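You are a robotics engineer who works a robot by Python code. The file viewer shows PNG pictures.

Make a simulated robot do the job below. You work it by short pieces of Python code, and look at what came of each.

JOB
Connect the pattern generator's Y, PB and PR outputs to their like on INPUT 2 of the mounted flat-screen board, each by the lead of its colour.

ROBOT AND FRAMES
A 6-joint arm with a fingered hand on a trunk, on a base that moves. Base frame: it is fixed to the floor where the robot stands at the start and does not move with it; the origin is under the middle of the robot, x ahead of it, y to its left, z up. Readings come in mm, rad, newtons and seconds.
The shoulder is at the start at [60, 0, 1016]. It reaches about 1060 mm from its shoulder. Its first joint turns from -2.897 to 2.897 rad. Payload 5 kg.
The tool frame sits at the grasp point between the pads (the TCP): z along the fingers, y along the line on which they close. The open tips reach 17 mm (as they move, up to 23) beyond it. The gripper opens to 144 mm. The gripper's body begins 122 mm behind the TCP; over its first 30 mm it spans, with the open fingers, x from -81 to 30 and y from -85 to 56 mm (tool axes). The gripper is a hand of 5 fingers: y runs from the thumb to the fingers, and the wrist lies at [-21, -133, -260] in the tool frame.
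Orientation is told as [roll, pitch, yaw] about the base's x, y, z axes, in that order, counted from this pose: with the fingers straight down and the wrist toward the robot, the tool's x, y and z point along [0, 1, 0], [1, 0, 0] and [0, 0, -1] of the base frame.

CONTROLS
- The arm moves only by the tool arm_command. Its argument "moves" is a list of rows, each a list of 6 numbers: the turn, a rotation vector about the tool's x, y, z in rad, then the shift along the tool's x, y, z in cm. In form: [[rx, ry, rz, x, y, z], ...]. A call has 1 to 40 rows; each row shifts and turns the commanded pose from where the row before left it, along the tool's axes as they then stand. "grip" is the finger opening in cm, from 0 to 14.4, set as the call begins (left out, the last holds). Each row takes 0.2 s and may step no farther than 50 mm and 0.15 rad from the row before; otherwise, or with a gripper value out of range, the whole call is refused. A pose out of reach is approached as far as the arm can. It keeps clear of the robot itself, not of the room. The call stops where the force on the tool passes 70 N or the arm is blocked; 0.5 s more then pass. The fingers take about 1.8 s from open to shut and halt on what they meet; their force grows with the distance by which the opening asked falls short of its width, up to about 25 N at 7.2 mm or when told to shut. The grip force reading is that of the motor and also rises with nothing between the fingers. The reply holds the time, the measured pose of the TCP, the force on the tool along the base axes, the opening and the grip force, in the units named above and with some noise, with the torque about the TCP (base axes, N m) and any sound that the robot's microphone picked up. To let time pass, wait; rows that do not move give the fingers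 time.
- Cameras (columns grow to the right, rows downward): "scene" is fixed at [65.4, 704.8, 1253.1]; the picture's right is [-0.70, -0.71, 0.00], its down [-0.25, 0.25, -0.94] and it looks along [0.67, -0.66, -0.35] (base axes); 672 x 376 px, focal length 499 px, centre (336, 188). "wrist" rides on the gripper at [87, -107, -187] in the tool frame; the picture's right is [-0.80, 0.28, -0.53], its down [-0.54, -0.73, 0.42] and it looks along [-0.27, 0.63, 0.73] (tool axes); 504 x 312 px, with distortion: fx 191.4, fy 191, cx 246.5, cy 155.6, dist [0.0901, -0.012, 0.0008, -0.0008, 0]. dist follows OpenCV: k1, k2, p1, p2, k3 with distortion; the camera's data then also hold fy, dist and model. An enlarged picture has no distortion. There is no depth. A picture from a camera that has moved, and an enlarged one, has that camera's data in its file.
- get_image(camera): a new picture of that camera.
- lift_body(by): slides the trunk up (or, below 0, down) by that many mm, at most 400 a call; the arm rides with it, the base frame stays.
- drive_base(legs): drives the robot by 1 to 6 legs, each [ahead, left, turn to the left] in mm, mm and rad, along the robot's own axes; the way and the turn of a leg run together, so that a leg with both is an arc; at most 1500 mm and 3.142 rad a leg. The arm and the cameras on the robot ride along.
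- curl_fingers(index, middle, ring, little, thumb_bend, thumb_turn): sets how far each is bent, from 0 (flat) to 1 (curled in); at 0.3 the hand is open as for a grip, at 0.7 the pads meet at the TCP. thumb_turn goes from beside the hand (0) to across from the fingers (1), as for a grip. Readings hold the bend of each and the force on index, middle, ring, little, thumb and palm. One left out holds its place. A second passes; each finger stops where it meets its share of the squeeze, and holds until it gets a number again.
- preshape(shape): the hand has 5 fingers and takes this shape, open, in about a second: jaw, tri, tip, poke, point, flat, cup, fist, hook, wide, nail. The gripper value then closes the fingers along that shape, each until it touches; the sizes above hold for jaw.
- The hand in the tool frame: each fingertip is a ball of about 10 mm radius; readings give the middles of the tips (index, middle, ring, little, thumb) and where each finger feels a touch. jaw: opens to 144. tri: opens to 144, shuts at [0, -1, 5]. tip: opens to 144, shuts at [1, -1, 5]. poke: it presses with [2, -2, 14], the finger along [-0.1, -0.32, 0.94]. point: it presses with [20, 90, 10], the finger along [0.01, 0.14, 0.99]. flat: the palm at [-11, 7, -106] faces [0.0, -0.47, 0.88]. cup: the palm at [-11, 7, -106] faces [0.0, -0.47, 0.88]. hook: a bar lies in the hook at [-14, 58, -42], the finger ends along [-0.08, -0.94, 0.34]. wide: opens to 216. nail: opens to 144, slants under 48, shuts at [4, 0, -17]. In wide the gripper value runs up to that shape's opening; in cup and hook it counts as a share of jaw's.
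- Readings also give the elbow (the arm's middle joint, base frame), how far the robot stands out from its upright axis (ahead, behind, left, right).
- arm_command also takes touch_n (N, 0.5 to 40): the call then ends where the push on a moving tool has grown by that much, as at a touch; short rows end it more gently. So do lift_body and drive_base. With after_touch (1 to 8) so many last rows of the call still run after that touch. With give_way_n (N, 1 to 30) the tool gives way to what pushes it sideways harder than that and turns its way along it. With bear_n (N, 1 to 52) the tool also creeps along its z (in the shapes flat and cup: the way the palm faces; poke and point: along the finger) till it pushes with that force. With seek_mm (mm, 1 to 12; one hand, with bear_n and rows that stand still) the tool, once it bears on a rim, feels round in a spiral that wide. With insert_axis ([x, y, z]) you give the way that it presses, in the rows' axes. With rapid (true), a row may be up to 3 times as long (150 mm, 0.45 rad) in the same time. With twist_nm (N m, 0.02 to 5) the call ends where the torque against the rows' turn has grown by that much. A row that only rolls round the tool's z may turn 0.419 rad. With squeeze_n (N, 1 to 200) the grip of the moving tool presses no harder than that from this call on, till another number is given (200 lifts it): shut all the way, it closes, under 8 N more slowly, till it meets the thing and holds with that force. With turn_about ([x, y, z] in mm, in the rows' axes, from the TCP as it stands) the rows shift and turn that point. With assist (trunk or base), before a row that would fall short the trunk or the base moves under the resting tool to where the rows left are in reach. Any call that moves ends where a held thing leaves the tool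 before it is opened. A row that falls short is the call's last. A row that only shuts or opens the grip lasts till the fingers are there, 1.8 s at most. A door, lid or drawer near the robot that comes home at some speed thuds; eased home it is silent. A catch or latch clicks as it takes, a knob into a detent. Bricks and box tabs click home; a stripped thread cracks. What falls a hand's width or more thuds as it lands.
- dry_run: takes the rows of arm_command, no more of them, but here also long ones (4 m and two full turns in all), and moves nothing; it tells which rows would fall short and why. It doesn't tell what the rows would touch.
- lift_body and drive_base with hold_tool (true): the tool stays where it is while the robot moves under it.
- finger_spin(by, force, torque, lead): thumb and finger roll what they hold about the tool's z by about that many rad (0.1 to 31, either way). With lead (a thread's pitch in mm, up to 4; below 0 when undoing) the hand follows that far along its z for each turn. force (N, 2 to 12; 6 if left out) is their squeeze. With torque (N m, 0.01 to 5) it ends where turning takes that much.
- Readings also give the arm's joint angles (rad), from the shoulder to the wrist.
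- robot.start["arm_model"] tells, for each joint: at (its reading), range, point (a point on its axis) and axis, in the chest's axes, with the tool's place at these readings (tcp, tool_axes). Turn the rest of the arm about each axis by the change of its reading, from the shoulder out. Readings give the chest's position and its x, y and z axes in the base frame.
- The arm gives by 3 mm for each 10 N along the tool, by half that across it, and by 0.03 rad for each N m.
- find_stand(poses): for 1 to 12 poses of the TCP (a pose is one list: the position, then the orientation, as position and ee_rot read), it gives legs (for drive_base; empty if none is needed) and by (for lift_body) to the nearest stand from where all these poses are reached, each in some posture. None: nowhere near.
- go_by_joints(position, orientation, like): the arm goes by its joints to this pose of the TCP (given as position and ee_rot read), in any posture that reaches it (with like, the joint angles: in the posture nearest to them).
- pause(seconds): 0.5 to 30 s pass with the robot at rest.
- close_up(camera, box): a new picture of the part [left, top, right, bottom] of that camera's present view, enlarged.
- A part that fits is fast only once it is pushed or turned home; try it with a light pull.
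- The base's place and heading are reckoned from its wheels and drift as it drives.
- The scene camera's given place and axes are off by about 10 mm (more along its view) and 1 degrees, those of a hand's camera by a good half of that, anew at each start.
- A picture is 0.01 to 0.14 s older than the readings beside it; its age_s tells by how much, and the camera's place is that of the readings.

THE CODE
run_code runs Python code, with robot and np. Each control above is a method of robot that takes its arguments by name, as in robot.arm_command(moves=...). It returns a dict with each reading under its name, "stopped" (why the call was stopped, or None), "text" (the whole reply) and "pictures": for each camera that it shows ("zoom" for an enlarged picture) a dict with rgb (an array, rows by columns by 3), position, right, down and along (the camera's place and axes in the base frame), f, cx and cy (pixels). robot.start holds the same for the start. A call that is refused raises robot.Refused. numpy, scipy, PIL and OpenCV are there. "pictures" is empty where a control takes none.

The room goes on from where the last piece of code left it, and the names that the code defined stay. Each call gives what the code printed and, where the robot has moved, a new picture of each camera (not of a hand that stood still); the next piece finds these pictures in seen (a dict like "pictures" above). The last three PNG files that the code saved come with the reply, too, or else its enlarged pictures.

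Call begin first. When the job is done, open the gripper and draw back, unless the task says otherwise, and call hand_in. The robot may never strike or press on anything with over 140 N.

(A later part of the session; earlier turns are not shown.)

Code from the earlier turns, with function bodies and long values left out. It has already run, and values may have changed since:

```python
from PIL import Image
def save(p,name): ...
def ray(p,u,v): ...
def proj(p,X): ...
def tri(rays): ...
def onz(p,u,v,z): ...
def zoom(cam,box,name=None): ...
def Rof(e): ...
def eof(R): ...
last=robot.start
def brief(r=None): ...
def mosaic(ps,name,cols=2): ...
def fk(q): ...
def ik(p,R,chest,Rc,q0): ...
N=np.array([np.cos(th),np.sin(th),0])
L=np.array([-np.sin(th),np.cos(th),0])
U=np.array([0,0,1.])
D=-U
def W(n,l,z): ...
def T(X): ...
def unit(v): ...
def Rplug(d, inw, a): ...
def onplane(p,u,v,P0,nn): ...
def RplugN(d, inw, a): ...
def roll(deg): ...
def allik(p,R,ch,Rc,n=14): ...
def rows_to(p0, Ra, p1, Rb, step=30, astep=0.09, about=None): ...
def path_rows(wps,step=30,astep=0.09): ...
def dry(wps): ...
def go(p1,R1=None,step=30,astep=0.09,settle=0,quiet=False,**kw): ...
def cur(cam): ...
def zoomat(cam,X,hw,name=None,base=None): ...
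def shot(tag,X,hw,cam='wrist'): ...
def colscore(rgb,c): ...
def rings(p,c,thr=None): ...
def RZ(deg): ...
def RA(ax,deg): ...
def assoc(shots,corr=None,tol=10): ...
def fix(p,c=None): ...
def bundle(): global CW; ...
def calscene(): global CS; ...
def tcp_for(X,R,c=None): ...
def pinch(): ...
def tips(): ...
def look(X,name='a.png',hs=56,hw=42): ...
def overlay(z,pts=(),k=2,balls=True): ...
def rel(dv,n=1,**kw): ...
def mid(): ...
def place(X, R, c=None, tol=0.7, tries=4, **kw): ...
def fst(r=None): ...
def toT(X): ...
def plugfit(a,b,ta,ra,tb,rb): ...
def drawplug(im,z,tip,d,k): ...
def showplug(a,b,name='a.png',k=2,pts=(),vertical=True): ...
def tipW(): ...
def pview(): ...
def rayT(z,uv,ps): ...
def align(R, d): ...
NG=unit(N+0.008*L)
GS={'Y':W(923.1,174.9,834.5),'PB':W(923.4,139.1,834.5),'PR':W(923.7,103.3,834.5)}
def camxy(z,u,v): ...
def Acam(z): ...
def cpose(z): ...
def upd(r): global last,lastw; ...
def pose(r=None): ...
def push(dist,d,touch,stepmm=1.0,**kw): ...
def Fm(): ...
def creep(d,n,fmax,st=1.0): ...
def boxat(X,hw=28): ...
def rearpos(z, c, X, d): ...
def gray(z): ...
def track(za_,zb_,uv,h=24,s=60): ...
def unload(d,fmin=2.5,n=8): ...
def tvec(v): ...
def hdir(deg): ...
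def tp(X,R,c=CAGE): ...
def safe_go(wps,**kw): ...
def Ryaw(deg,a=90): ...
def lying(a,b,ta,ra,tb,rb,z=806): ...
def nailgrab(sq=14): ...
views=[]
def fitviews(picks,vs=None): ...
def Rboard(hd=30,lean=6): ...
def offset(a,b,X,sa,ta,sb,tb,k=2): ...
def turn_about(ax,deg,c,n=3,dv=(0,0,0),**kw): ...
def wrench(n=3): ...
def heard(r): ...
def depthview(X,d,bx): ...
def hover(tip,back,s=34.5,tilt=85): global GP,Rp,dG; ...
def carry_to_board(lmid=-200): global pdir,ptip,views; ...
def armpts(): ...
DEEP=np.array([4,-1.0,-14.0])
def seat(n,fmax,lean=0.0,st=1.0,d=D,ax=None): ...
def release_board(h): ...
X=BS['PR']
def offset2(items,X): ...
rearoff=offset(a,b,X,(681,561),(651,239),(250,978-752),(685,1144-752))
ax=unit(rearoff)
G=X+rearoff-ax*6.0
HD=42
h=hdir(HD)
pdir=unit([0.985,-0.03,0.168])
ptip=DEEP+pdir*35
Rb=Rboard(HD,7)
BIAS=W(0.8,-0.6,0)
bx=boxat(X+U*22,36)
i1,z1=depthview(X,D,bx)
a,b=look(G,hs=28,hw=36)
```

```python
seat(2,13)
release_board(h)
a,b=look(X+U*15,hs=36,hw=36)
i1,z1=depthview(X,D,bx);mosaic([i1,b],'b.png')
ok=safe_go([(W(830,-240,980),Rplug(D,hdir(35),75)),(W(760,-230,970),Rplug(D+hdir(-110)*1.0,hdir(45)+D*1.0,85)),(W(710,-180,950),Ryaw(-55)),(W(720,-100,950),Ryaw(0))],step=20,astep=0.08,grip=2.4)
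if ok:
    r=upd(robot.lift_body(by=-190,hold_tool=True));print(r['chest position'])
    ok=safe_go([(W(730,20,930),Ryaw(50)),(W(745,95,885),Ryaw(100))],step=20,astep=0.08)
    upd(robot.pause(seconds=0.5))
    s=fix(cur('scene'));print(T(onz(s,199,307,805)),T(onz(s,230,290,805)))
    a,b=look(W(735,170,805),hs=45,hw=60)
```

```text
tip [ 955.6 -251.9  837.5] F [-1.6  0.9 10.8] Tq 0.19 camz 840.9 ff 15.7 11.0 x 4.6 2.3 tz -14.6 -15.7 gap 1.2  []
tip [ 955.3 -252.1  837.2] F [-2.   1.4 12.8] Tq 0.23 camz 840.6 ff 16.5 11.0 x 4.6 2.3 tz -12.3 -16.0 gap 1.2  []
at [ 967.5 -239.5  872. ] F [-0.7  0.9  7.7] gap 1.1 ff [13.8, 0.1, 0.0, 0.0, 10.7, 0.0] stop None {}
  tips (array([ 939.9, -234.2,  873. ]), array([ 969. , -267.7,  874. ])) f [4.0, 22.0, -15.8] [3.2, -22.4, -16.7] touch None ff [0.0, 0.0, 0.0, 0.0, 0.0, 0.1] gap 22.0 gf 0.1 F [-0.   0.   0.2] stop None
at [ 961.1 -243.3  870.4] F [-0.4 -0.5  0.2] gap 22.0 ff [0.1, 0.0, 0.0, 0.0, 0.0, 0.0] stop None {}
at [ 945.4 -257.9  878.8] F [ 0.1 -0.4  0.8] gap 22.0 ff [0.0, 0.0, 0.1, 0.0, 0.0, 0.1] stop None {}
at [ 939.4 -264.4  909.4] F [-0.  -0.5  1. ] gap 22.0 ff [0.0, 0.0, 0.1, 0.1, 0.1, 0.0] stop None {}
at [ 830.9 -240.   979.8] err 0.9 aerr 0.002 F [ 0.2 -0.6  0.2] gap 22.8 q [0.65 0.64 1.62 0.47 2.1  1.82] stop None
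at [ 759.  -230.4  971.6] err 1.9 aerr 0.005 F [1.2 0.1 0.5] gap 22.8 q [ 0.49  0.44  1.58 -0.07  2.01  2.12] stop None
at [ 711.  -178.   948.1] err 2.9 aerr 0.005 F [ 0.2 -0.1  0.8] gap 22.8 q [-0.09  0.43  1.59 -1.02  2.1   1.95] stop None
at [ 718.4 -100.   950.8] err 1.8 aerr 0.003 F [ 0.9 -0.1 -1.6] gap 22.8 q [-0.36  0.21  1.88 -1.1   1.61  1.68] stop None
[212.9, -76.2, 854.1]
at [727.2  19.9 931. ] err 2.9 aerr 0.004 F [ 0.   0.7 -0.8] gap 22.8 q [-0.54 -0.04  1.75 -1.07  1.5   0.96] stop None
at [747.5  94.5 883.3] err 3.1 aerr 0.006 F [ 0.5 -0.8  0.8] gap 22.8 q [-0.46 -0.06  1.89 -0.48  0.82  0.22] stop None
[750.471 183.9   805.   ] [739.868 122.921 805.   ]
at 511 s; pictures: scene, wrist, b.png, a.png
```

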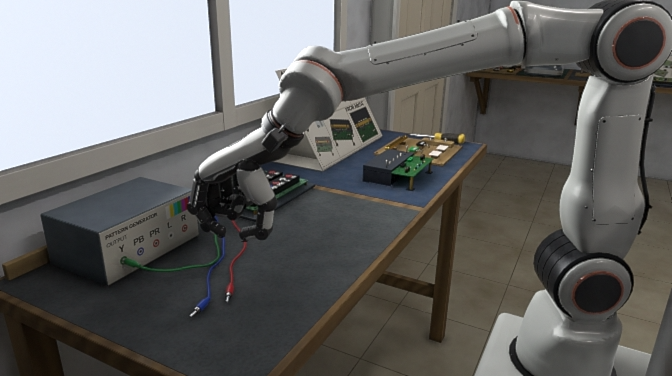

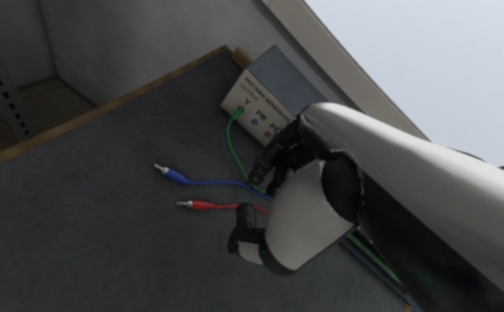

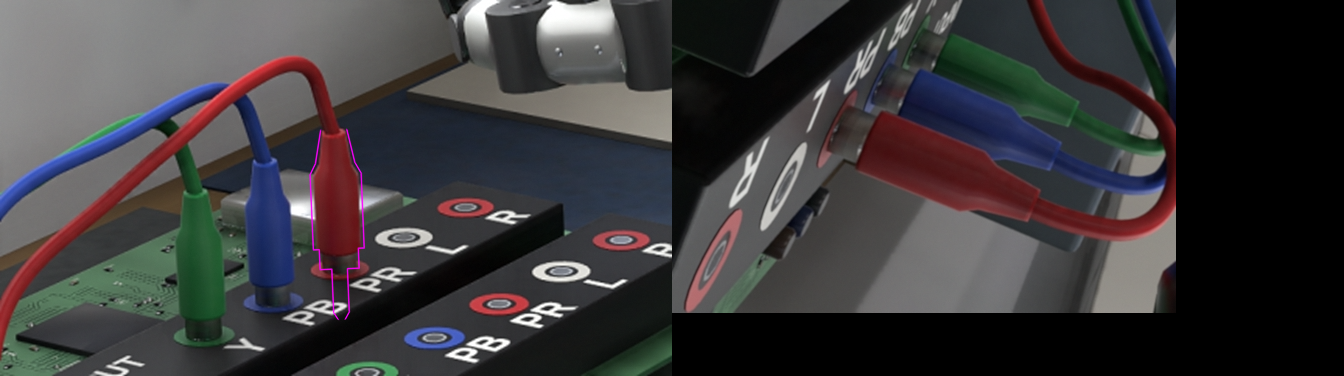

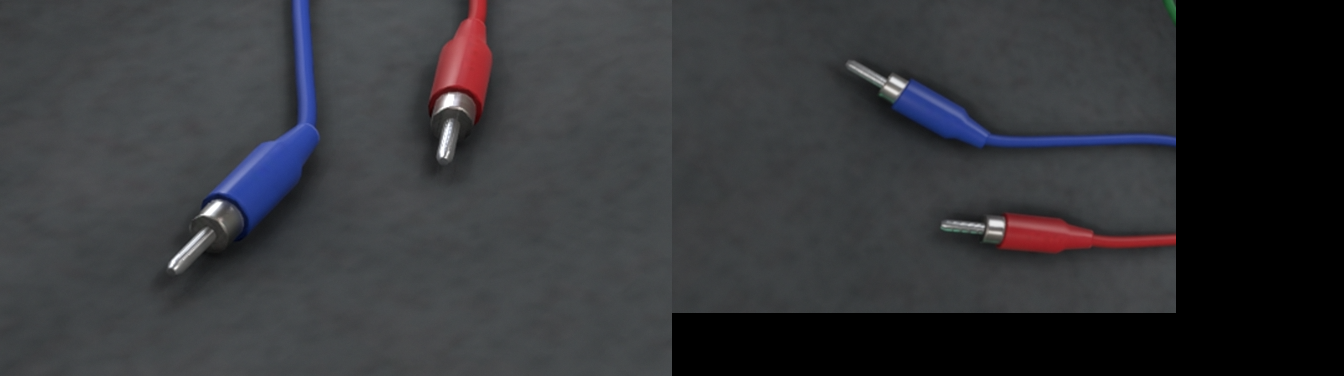

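```python
btip,bback=lying(a,b,(172,270),(308,132),(176,64),(315,140),z=805.5)
rtip,rback=lying(a,b,(444,160),(477,20),(270,226),(421,239),z=805.5)
hover(btip,bback,s=34,tilt=80);print(last['joint angles'])
```

```text
tri [745. 207. 804.] [0.36, 0.36] [755.  156.3 804.2] [0.02, 0.02] wrist [744.  206.6 805.5] [754.4 156.3 805.5] len 51.4 scene [743.8 208.5 805.5] [753.5 157.7 805.5]
tri [723.1 149.3 803.6] [0.49, 0.49] [750.7 105.6 805.8] [0.13, 0.13] wrist [722.  149.2 805.5] [751.  105.5 805.5] len 52.4 scene [721.7 151.6 805.5] [750.9 105.1 805.5]
every row is in reach
at [751.1 176.3 826. ] err 2.6 aerr 0.005 F [-0.2 -0.3 -0.9] gap 22.8 q [-0.51  0.06  1.92 -0.26  0.59  0.29] stop None
placed [751.1 175.2 819. ] err [-0.3 -1.5  0.5] aerr 0.005 F [ 0.2  0.5 -0.4] q [-0.51  0.08  1.95 -0.25  0.52  0.32]
[-0.51, 0.079, 0.0, 1.951, -0.25, 0.524, 0.319]
at 515 s; pictures: scene, wrist, a.png
```

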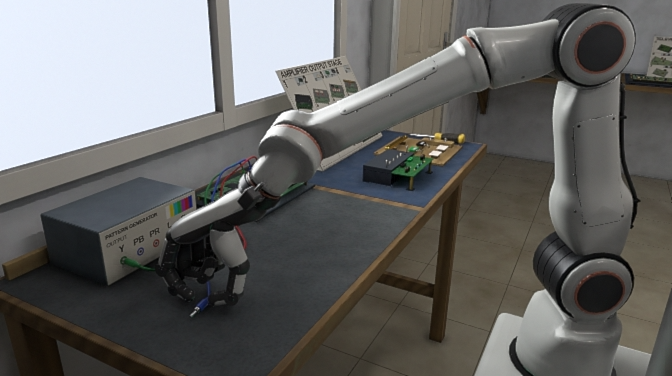

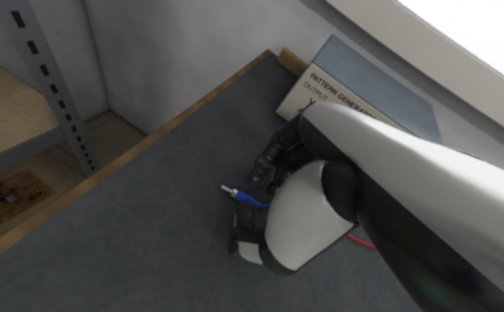

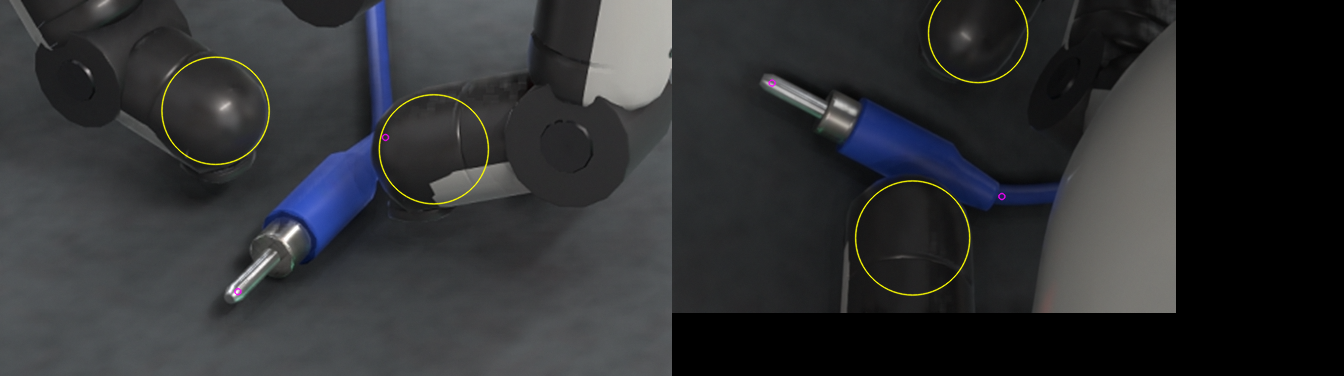

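```python
rel(-N*1.8,n=1,settle=2)
print(nailgrab(11))
```

```text
at [748.6 174.3 802.3] F [-0.3 -0.4 -0.3] gap 22.8 ff [0.0, 0.0, 0.1, 0.0, 0.1, 0.1] stop None {}
at [748.2 175.3 799.7] F [0.3 0.6 0. ] gap 22.8 ff [0.0, 0.1, 0.0, 0.0, 0.0, 0.0] stop None {}
  tips (array([772.7, 180.5, 809.1]), array([727.9, 170.8, 811.1])) f [3.4, 22.6, -15.7] [3.3, -23.3, -17.6] touch [[-2.1, 16.0, -7.8], None, None, None, [-1.7, -14.8, -7.4]] ff [1.9, 0.0, 0.0, 0.1, 1.3, 0.0] gap 24.4 gf 0.0 F [-0.1  0.3  0.7] stop None
  tips (array([761. , 179.8, 809.4]), array([735.7, 171.9, 811.4])) f [5.0, 11.6, -16.1] [2.7, -14.8, -18.4] touch [[4.2, 4.8, -13.0], None, None, None, [2.3, -6.0, -13.0]] ff [4.9, 0.1, 0.0, 0.0, 4.0, 0.1] gap 5.3 gf 5.0 F [0.9 0.1 2.8] stop None
at [749.8 175.1 802.3] F [-0.4  0.1  0.2] gap 3.7 ff [3.0, 0.0, 0.1, 0.0, 3.0, 0.0] stop None {}
  tips (array([760.1, 180.1, 819.2]), array([736.5, 172.2, 821. ])) f [5.6, 11.0, -16.2] [3.0, -13.7, -18.4] touch [[4.2, 3.2, -13.2], None, None, None, [2.5, -5.7, -14.5]] ff [3.0, 0.0, 0.1, 0.0, 3.0, 0.0] gap 3.7 gf 4.9 F [-0.4  0.1  0.2] stop None
  tips (array([760. , 179.3, 818.2]), array([736.9, 173. , 820.6])) f [4.8, 10.8, -15.4] [3.7, -13.1, -18.0] touch [[2.3, 3.9, -10.8], None, None, None, [0.3, -5.6, -11.1]] ff [9.1, 0.0, 0.0, 0.0, 9.0, 0.1] gap 1.7 gf 11.3 F [-0.1  0.2 -0.1] stop None
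True
at 525 s; pictures: scene, wrist, a.png
```

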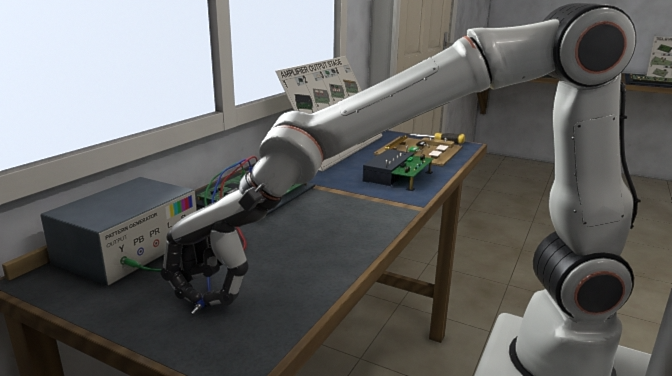

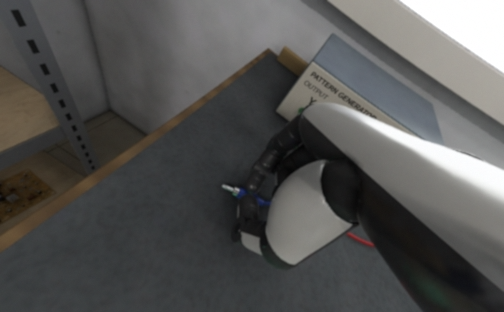

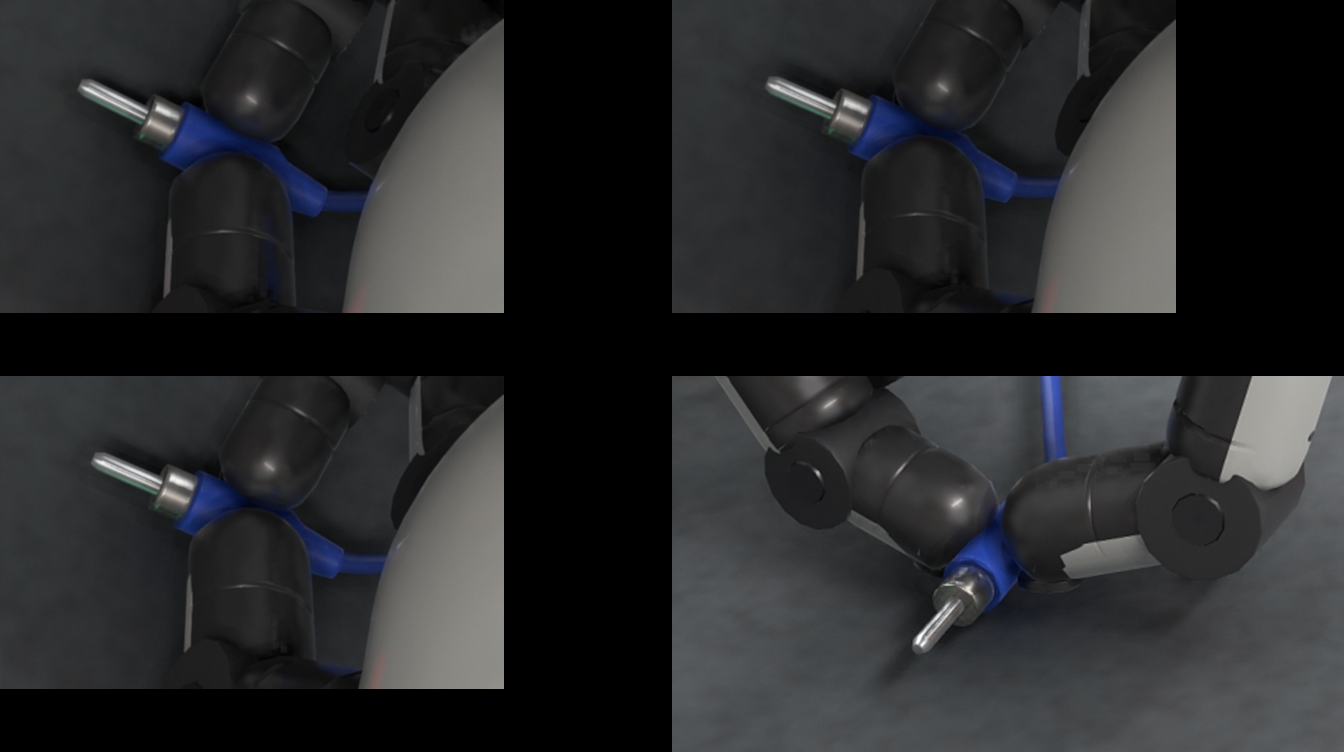

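```python
def carry_to_gen(l0):
    global ptip,pdir,views
    ptip=np.array([37,-3,-2.5]);pdir=unit([0.982,-0.05,0.18]);views=[]
    R1=pose()[1];p1=pose()[0]
    go(p1+U*45-L*25+N*8,R1,step=12)
    ims=[]
    for X_,R in [(W(820,l0+15,875),Ryaw(55,80)),(W(865,l0+5,870),Ryaw(35,80))]:
        if not safe_go([(X_-R@ptip,R)],step=15,astep=0.06,settle=4): break
        ims+=list(pview())
    fst();mosaic(ims,'a.png')
carry_to_gen(139)
```

```text
at [759.1 151.5 847.7] err 2.0 aerr 0.001 F [-0.3 -0.4 -0.2] gap 1.7 q [-0.45  0.03  1.9  -0.2   0.64  0.16] stop None
at [800.2 120.9 866. ] err 2.5 aerr 0.006 F [-0.  -0.1 -0. ] gap 1.7 q [-0.6   0.16  1.7  -0.98  1.16  1.25] stop None
at [835.8 121.1 860.4] err 1.6 aerr 0.005 F [0.4 0.3 0.1] gap 1.7 q [-0.61  0.36  1.45 -1.11  1.48  1.4 ] stop None
  tips (array([843.7, 113.4, 876.3]), array([829.1, 132.5, 879.3])) f [4.8, 10.8, -15.4] [4.4, -13.2, -18.4] touch [[1.7, 3.6, -10.9], None, None, None, [0.1, -5.2, -10.5]] ff [9.2, 0.0, 0.0, 0.0, 9.0, 0.1] gap 1.7 gf 11.1 F [0.4 0.3 0.1] stop None
at 532 s; pictures: scene, wrist, a.png
```

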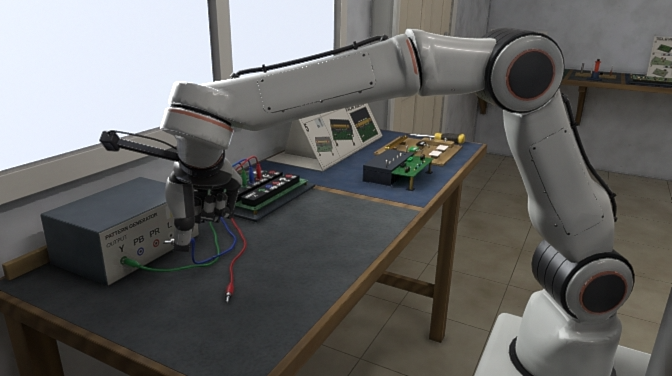

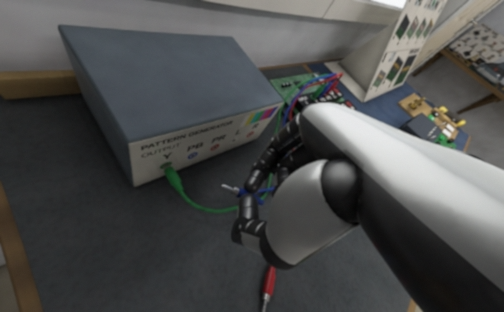

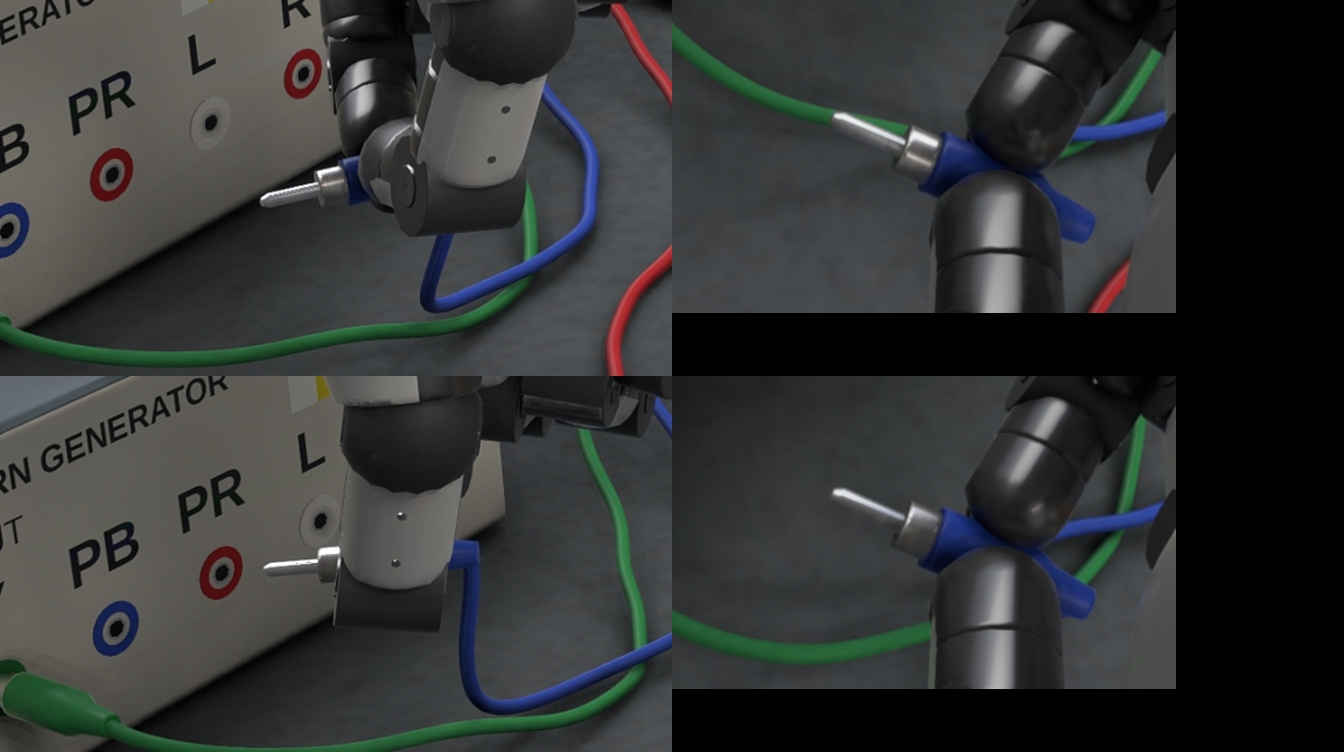

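```python
ptip,pdir=fitviews([((261,203),None,(163,119),(417,227)),((264,193),(479,178),(162,116),(417,227))])
print(ptip,pdir,np.degrees(np.arcsin(pdir[2])))
X=GS['PB']
Ri=align(Rplug(NG,roll(32),90),NG)
t=dry([(X-NG*40+U*22-Ri@ptip,Ri),(X-NG*15-Ri@ptip,Ri),(X+NG*18-Ri@ptip,Ri)])['text'].split('\n')[0];print(t)
if t.startswith('every'):
    go(X-NG*40+U*22-Ri@ptip,Ri,step=12,astep=0.06)
    go(X-NG*15+U*10-Ri@ptip,Ri,step=8,touch_n=4)
    place(X-NG*12,Ri,c=ptip,step=4,tol=1,tries=1,touch_n=4)
    upd(robot.pause(seconds=0.5))
    a,b=look(X-NG*25+L*12,hs=40,hw=56);fst()
    showplug(a,b,pts=[X,GS['Y']-NG*38])
```

```text
tip [34.9 -3.1 -3.4] 0.11 
tip [34.6 -1.9 -2.3] 0.22 rear [-16.4   0.4 -11.9] 0.03 dir [ 0.982 -0.045  0.185] 52.0
[34.752 -2.495 -2.857] [ 0.983 -0.056  0.174] 10.011202169693671
every row is in reach
at [851.6 141.9 848.9] err 2.2 aerr 0.005 F [0.2 0.2 0.7] gap 1.7 q [-0.44  0.49  1.21 -0.64  1.67  1.66] stop None
at [875.1 145.  837.6] err 2.4 aerr 0.003 F [ 0.4  0.8 -0.6] gap 1.7 q [-0.43  0.56  1.13 -0.64  1.67  1.65] stop None
placed [913.2 137.2 833. ] err [-1.8  1.8  1.5] aerr 0.003 F [-0. -0. -0.] q [-0.42  0.56  1.16 -0.62  1.63  1.66]
  tips (array([880.8, 123.4, 833. ]), array([881. , 142.2, 848.3])) f [4.8, 10.8, -15.4] [4.4, -13.2, -18.4] touch [[1.3, 3.3, -10.7], None, None, None, [1.0, -4.6, -10.9]] ff [9.2, 0.0, 0.1, 0.0, 9.1, 0.0] gap 1.7 gf 10.9 F [-0.1 -0.   0. ] stop None
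at 539 s; pictures: scene, wrist, a.png
```

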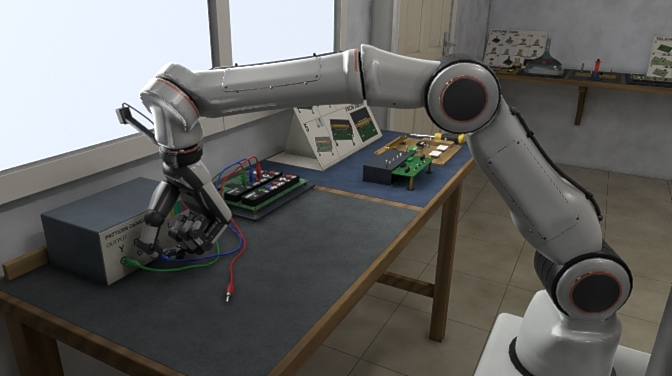

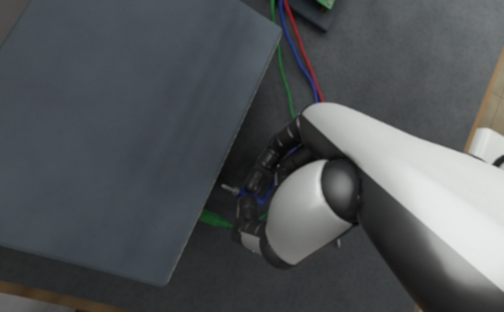

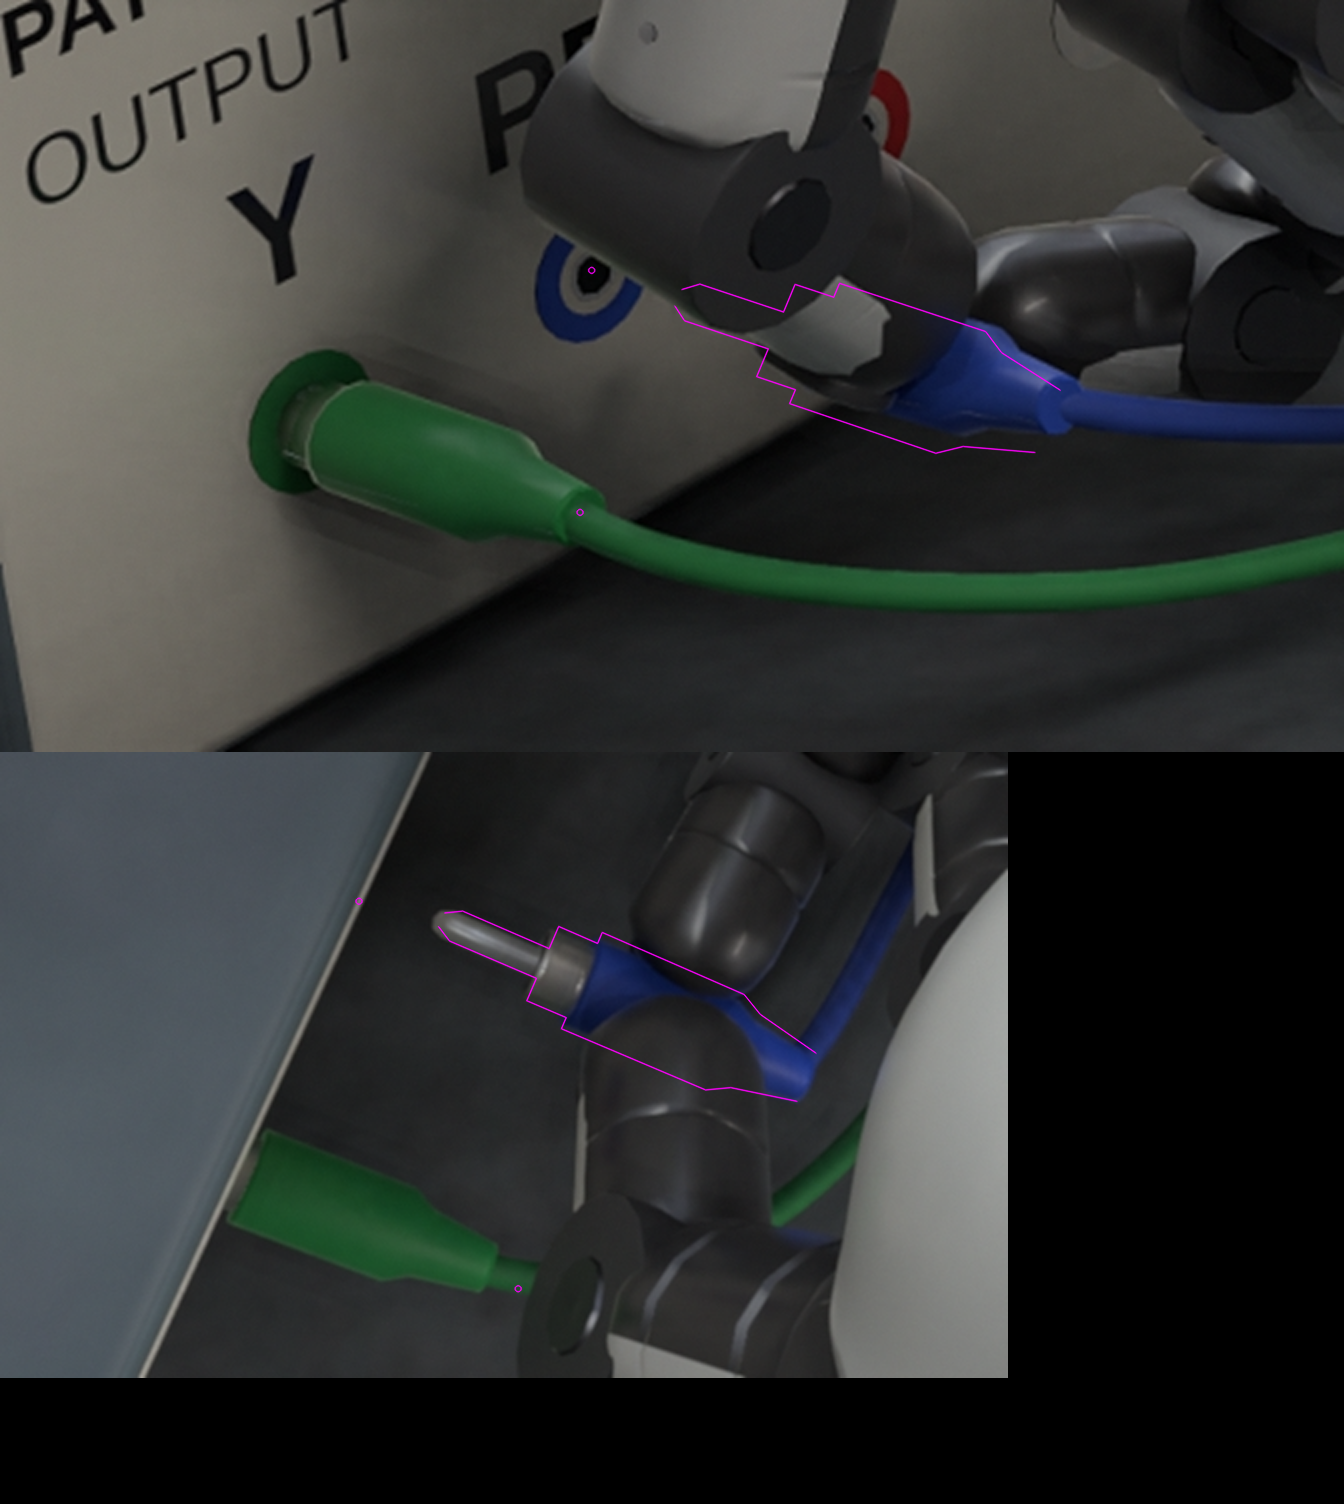

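```python
p,R=pose()
sgn=1 if (RA(NG,5)@R)[:,2]@L>R[:,2]@L else -1
turn_about(NG,12*sgn,ptip,n=5,touch_n=4)
upd(robot.pause(seconds=0.5));fst()
a,b=look(X-NG*18+L*10,hs=30,hw=50)
a=dict(a,rgb=(255*(a['rgb']/255.)**0.6).astype('uint8'));b=dict(b,rgb=(255*(b['rgb']/255.)**0.7).astype('uint8'))
mosaic([overlay(a,[],2,False),overlay(b,[],2,False)],'a.png',1)
```

```text
tip [911.8 137.  835.6] F [-0.   0.3 -0.2] None
  tips (array([879.4, 123.7, 832.5]), array([879.8, 138.8, 851.4])) f [4.8, 10.8, -15.4] [4.4, -13.2, -18.4] touch [[2.0, 1.9, -10.9], None, None, None, [1.0, -5.3, -10.9]] ff [9.3, 0.1, 0.1, 0.0, 9.1, 0.0] gap 1.7 gf 10.6 F [ 0.4  0.4 -0.1] stop None
at 541 s; pictures: scene, wrist, a.png
```

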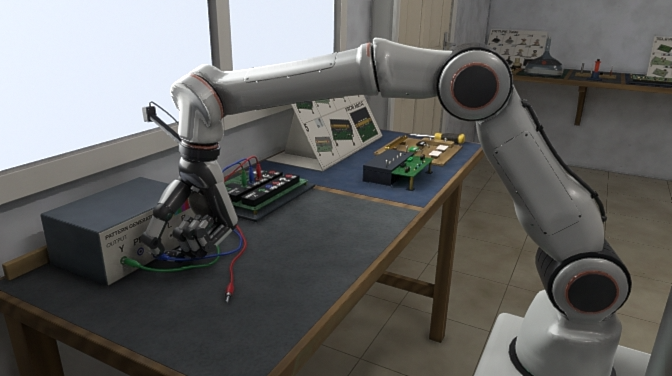

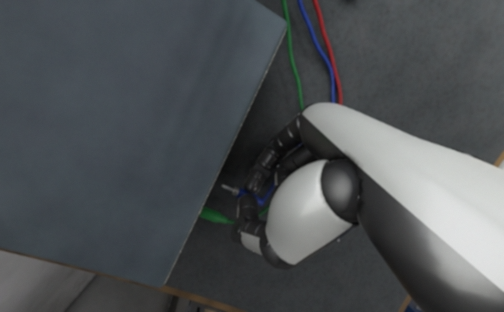

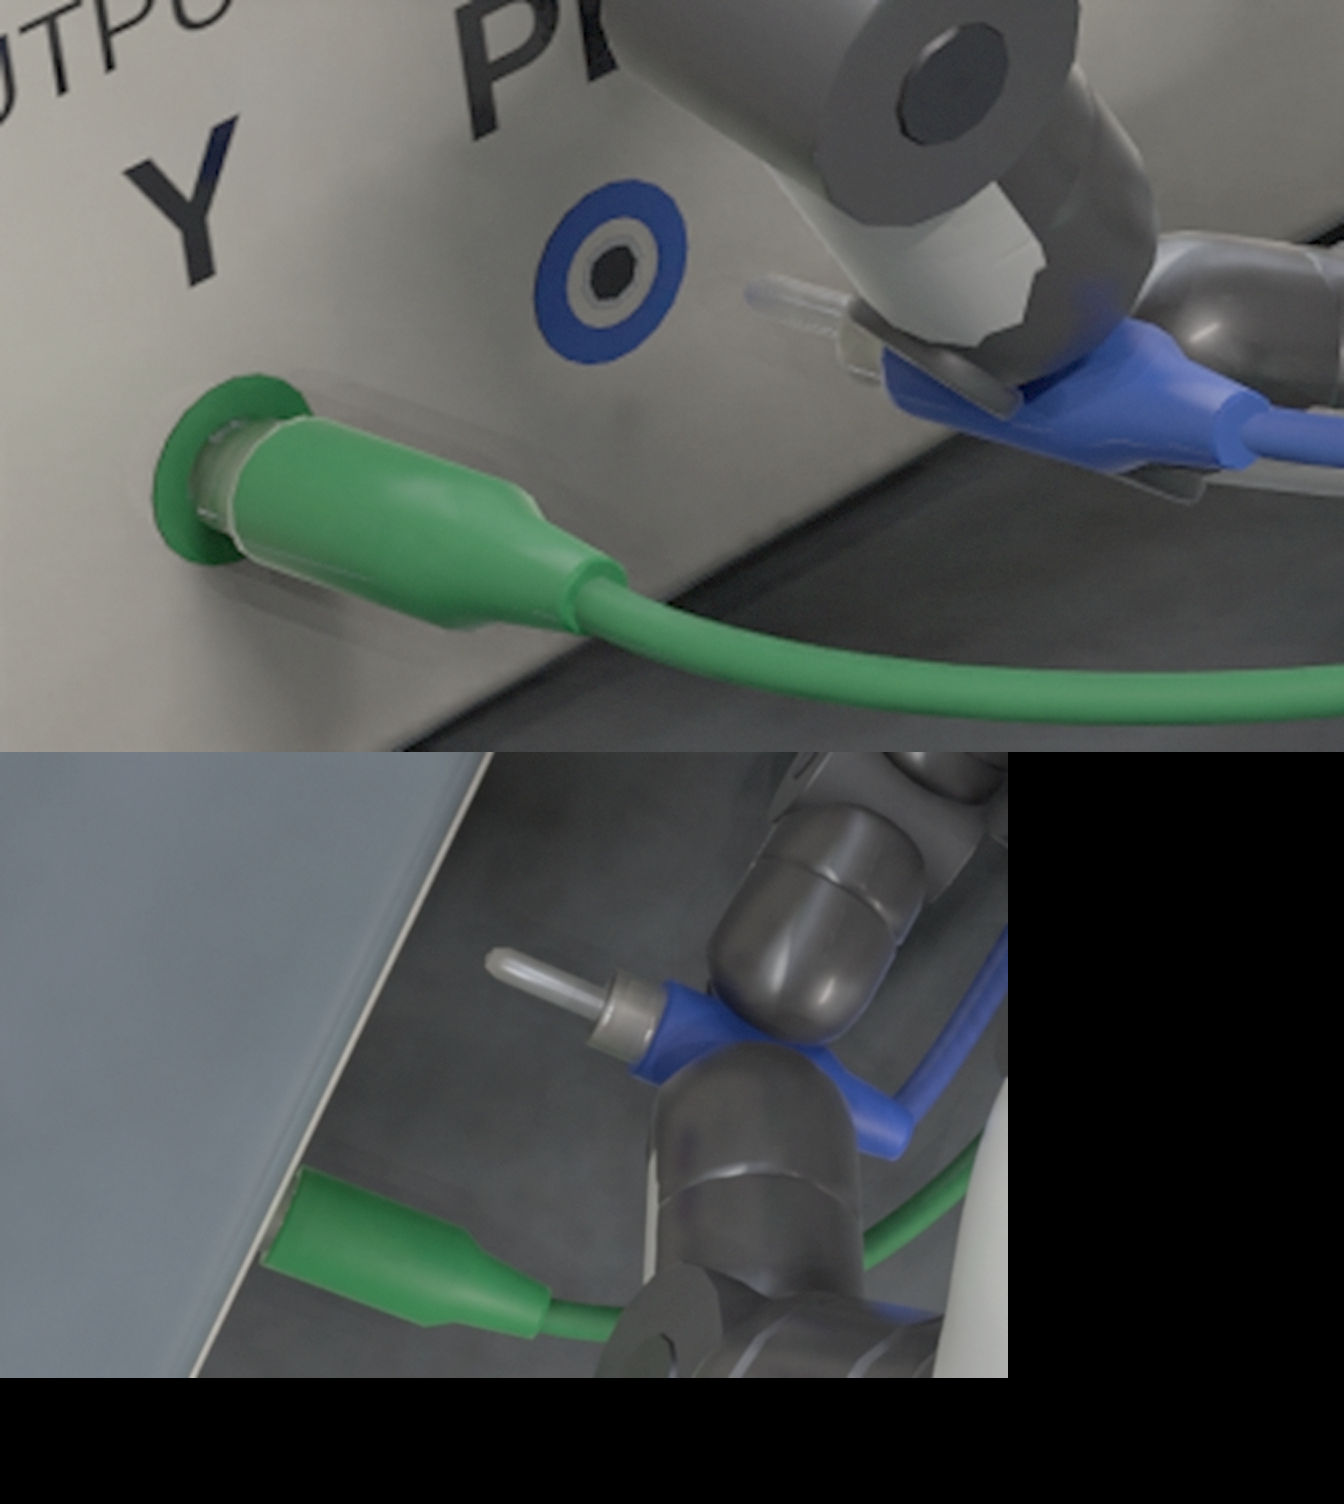

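```python
JG=GS['Y']-NG*5.5-L*0.5
hf=lambda u,v:(u/2,v/2)
off=offset2([(a,X,hf(612,272),hf(748,290)),(b,JG,hf(283,1216-752),hf(487,959-752))],X)
offr=offset2([(a,X,hf(612,272),hf(1243,429)),(b,JG,hf(283,1216-752),hf(905,1137-752))],X)
print('dir',T(unit(off-offr)),np.linalg.norm(off-offr))
rel(-NG*3.5-off,n=5,settle=4,touch_n=3)
def genlook(hs=24):
    a,b=look(X-NG*14+L*8,hs=hs,hw=50)
    a=dict(a,rgb=(255*(a['rgb']/255.)**0.6).astype('uint8'));b=dict(b,rgb=(255*(b['rgb']/255.)**0.7).astype('uint8'))
    mosaic([overlay(a,[],2,False),overlay(b,[],2,False)],'a.png',1);return a,b
a,b=genlook()
```

```text
tip - socket [-13.37  -1.75   1.23] [0.12, 0.12] by readings [-11.7  -2.1   1. ]
tip - socket [-65.5   -2.67   3.15] [0.34, 0.34] by readings [-11.7  -2.1   1. ]
dir [ 0.999  0.018 -0.037] 52.17350745592847
at [886.5 145.  826. ] F [ 0.1 -0.  -0.1] gap 1.7 ff [9.3, 0.0, 0.1, 0.0, 9.0, 0.0] stop None {}
at 543 s; pictures: scene, wrist, a.png
```

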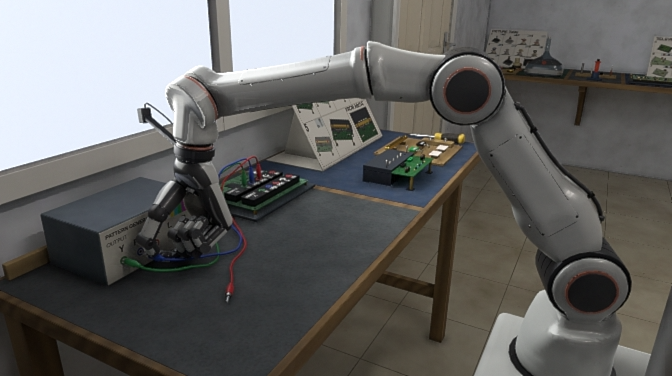

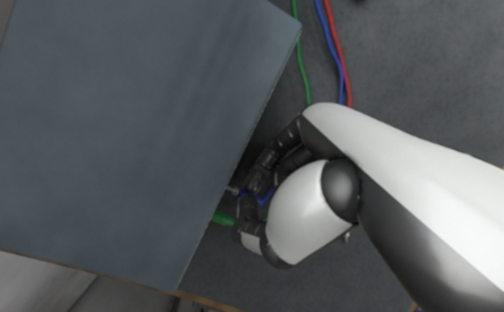

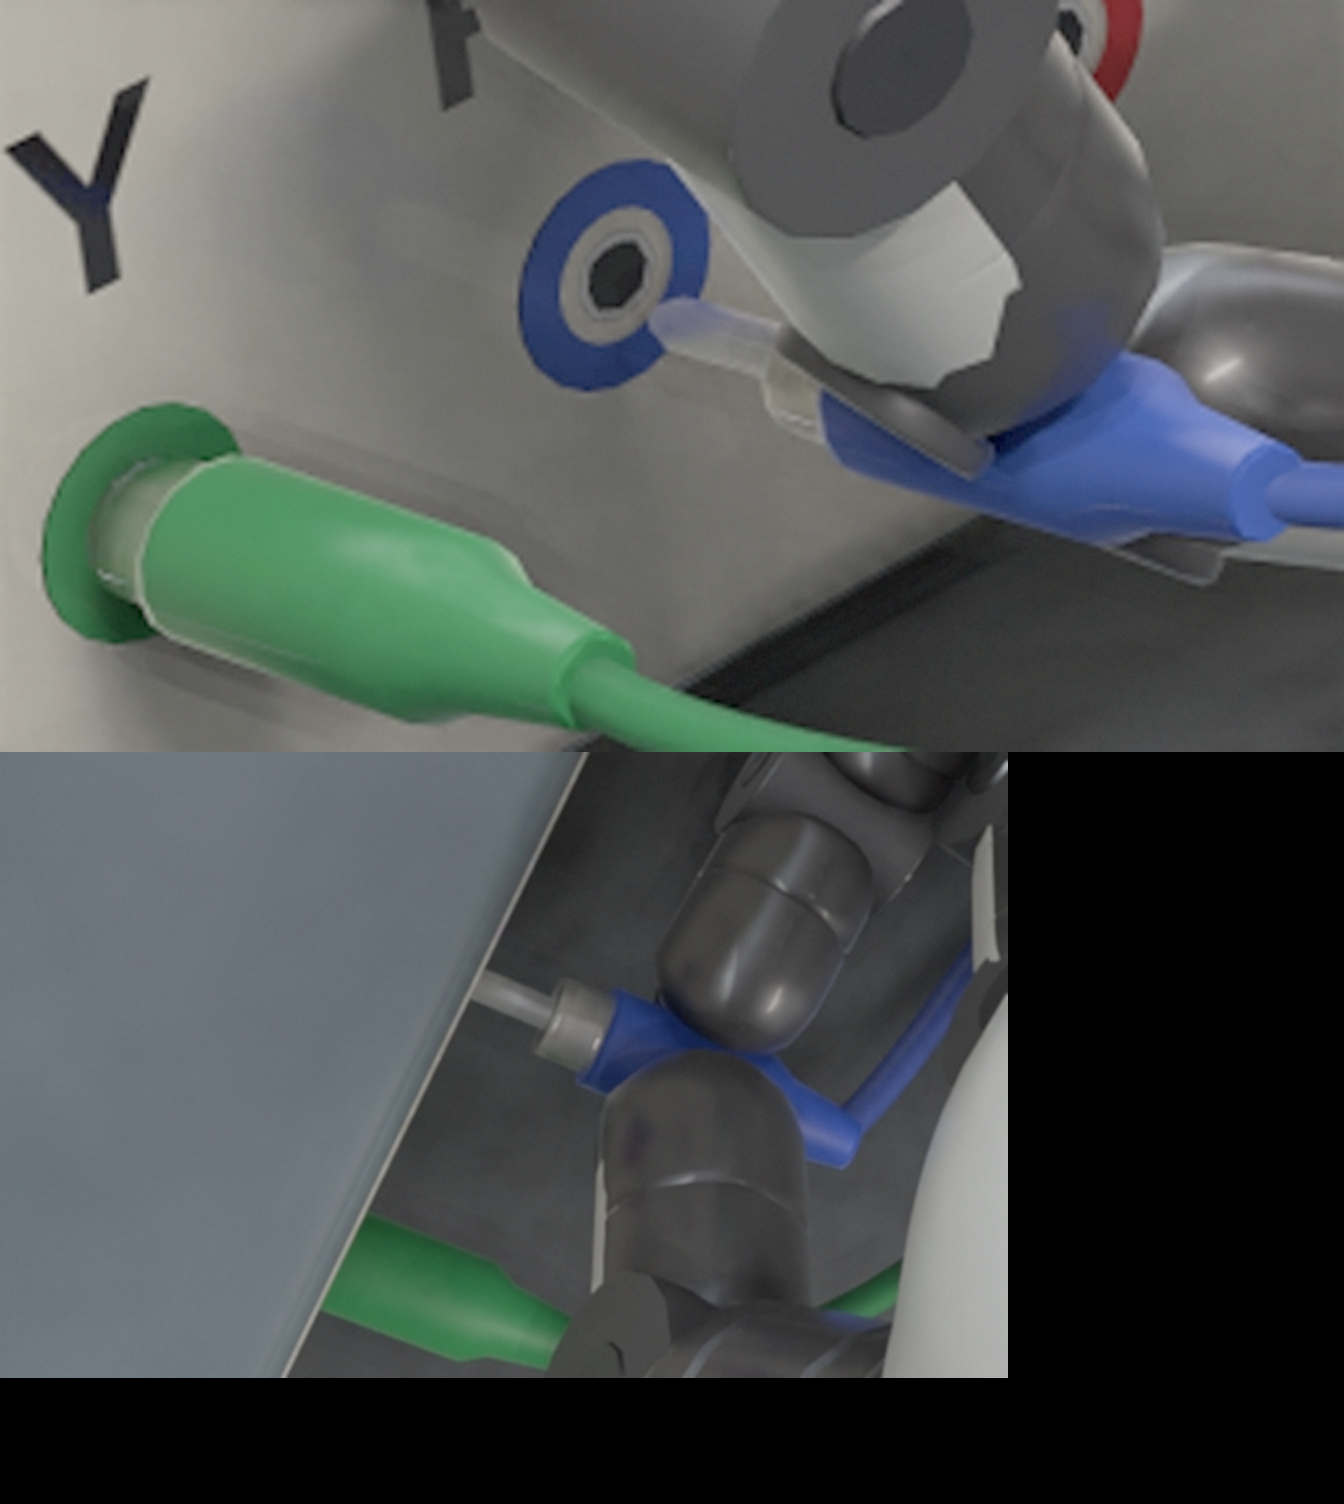

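```python
JS=GS['Y']-NG*26-L*1.8
off=offset2([(a,X,hf(617,276),hf(651,319)),(b,JS,hf(483,1311-752),hf(435,968-752))],X)
e=-NG*2.5-off
rel(e*0.9,n=2,settle=4,touch_n=3)
a=fix(zoomat('scene',X,16,base=fix(cur('scene'))));a=dict(a,rgb=(255*(a['rgb']/255.)**0.6).astype('uint8'))
Image.fromarray(overlay(a,[X,X-NG*2.5],1,False)).save('a.png');print(proj(a,X),proj(a,X-NG*2.5))
```

```text
tip - socket [-3.73  0.27 -1.88] [0.5, 0.5] by readings [-3.1  0.3 -1.8]
at [887.7 145.8 827.7] F [-0.1 -0.  -0. ] gap 1.7 ff [9.3, 0.0, 0.0, 0.1, 9.0, 0.1] stop None {}
[335.357 187.865] [351.714 193.278]
at 544 s; pictures: scene, wrist, a.png
```

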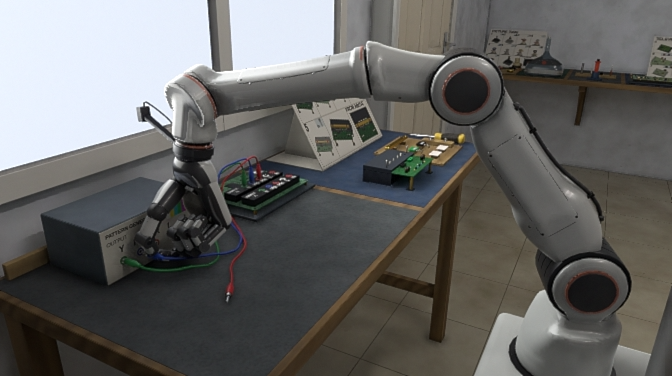

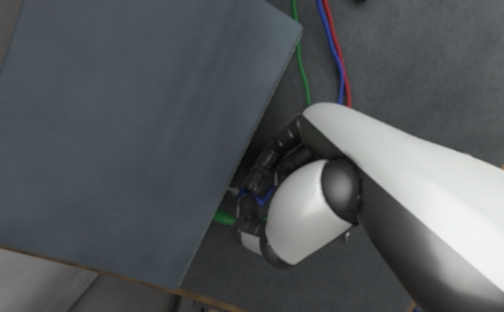

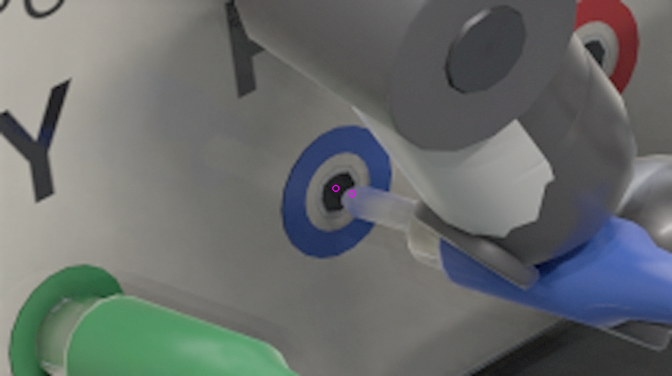

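```python
push(9,NG,3,settle=3);fst()
bx=boxat(X-NG*22,32)
i0,z0=depthview(X,NG,bx)
if (tipW()-X)@NG>2.5:
    upd(robot.arm_command(moves=[[0]*6]*5,grip=0,squeeze_n=15));fst()
    s=seat(10,14,d=NG)
i1,z1=depthview(X,NG,bx)
a,b=pview()
mosaic([i0,i1,b],'a.png')
```

```text
at [891.7 144.9 827.2] F [-2.6  0.2 -0.2] gap 1.8 ff [8.9, 0.1, 0.0, 0.0, 9.0, 0.0] stop stopped in row 6: the force on the tool changed by as much as was asked; the commanded pose now lies on the row's line, as far along as the tool got {}
   tip [925.6 139.3 834. ]
  tips (array([893.3, 125.9, 830.9]), array([891.5, 141.2, 848.9])) f [4.8, 10.8, -15.4] [2.2, -12.6, -17.9] touch [[3.1, 2.7, -13.1], None, None, None, [4.0, -4.9, -12.3]] ff [8.9, 0.1, 0.0, 0.0, 9.0, 0.0] gap 1.8 gf 10.9 F [-2.6  0.2 -0.2] stop stopped in row 6: the force on the tool changed by as much as was asked; the commanded pose now lies on the row's line, as far along as the tool got
at 546 s; pictures: scene, wrist, a.png
```

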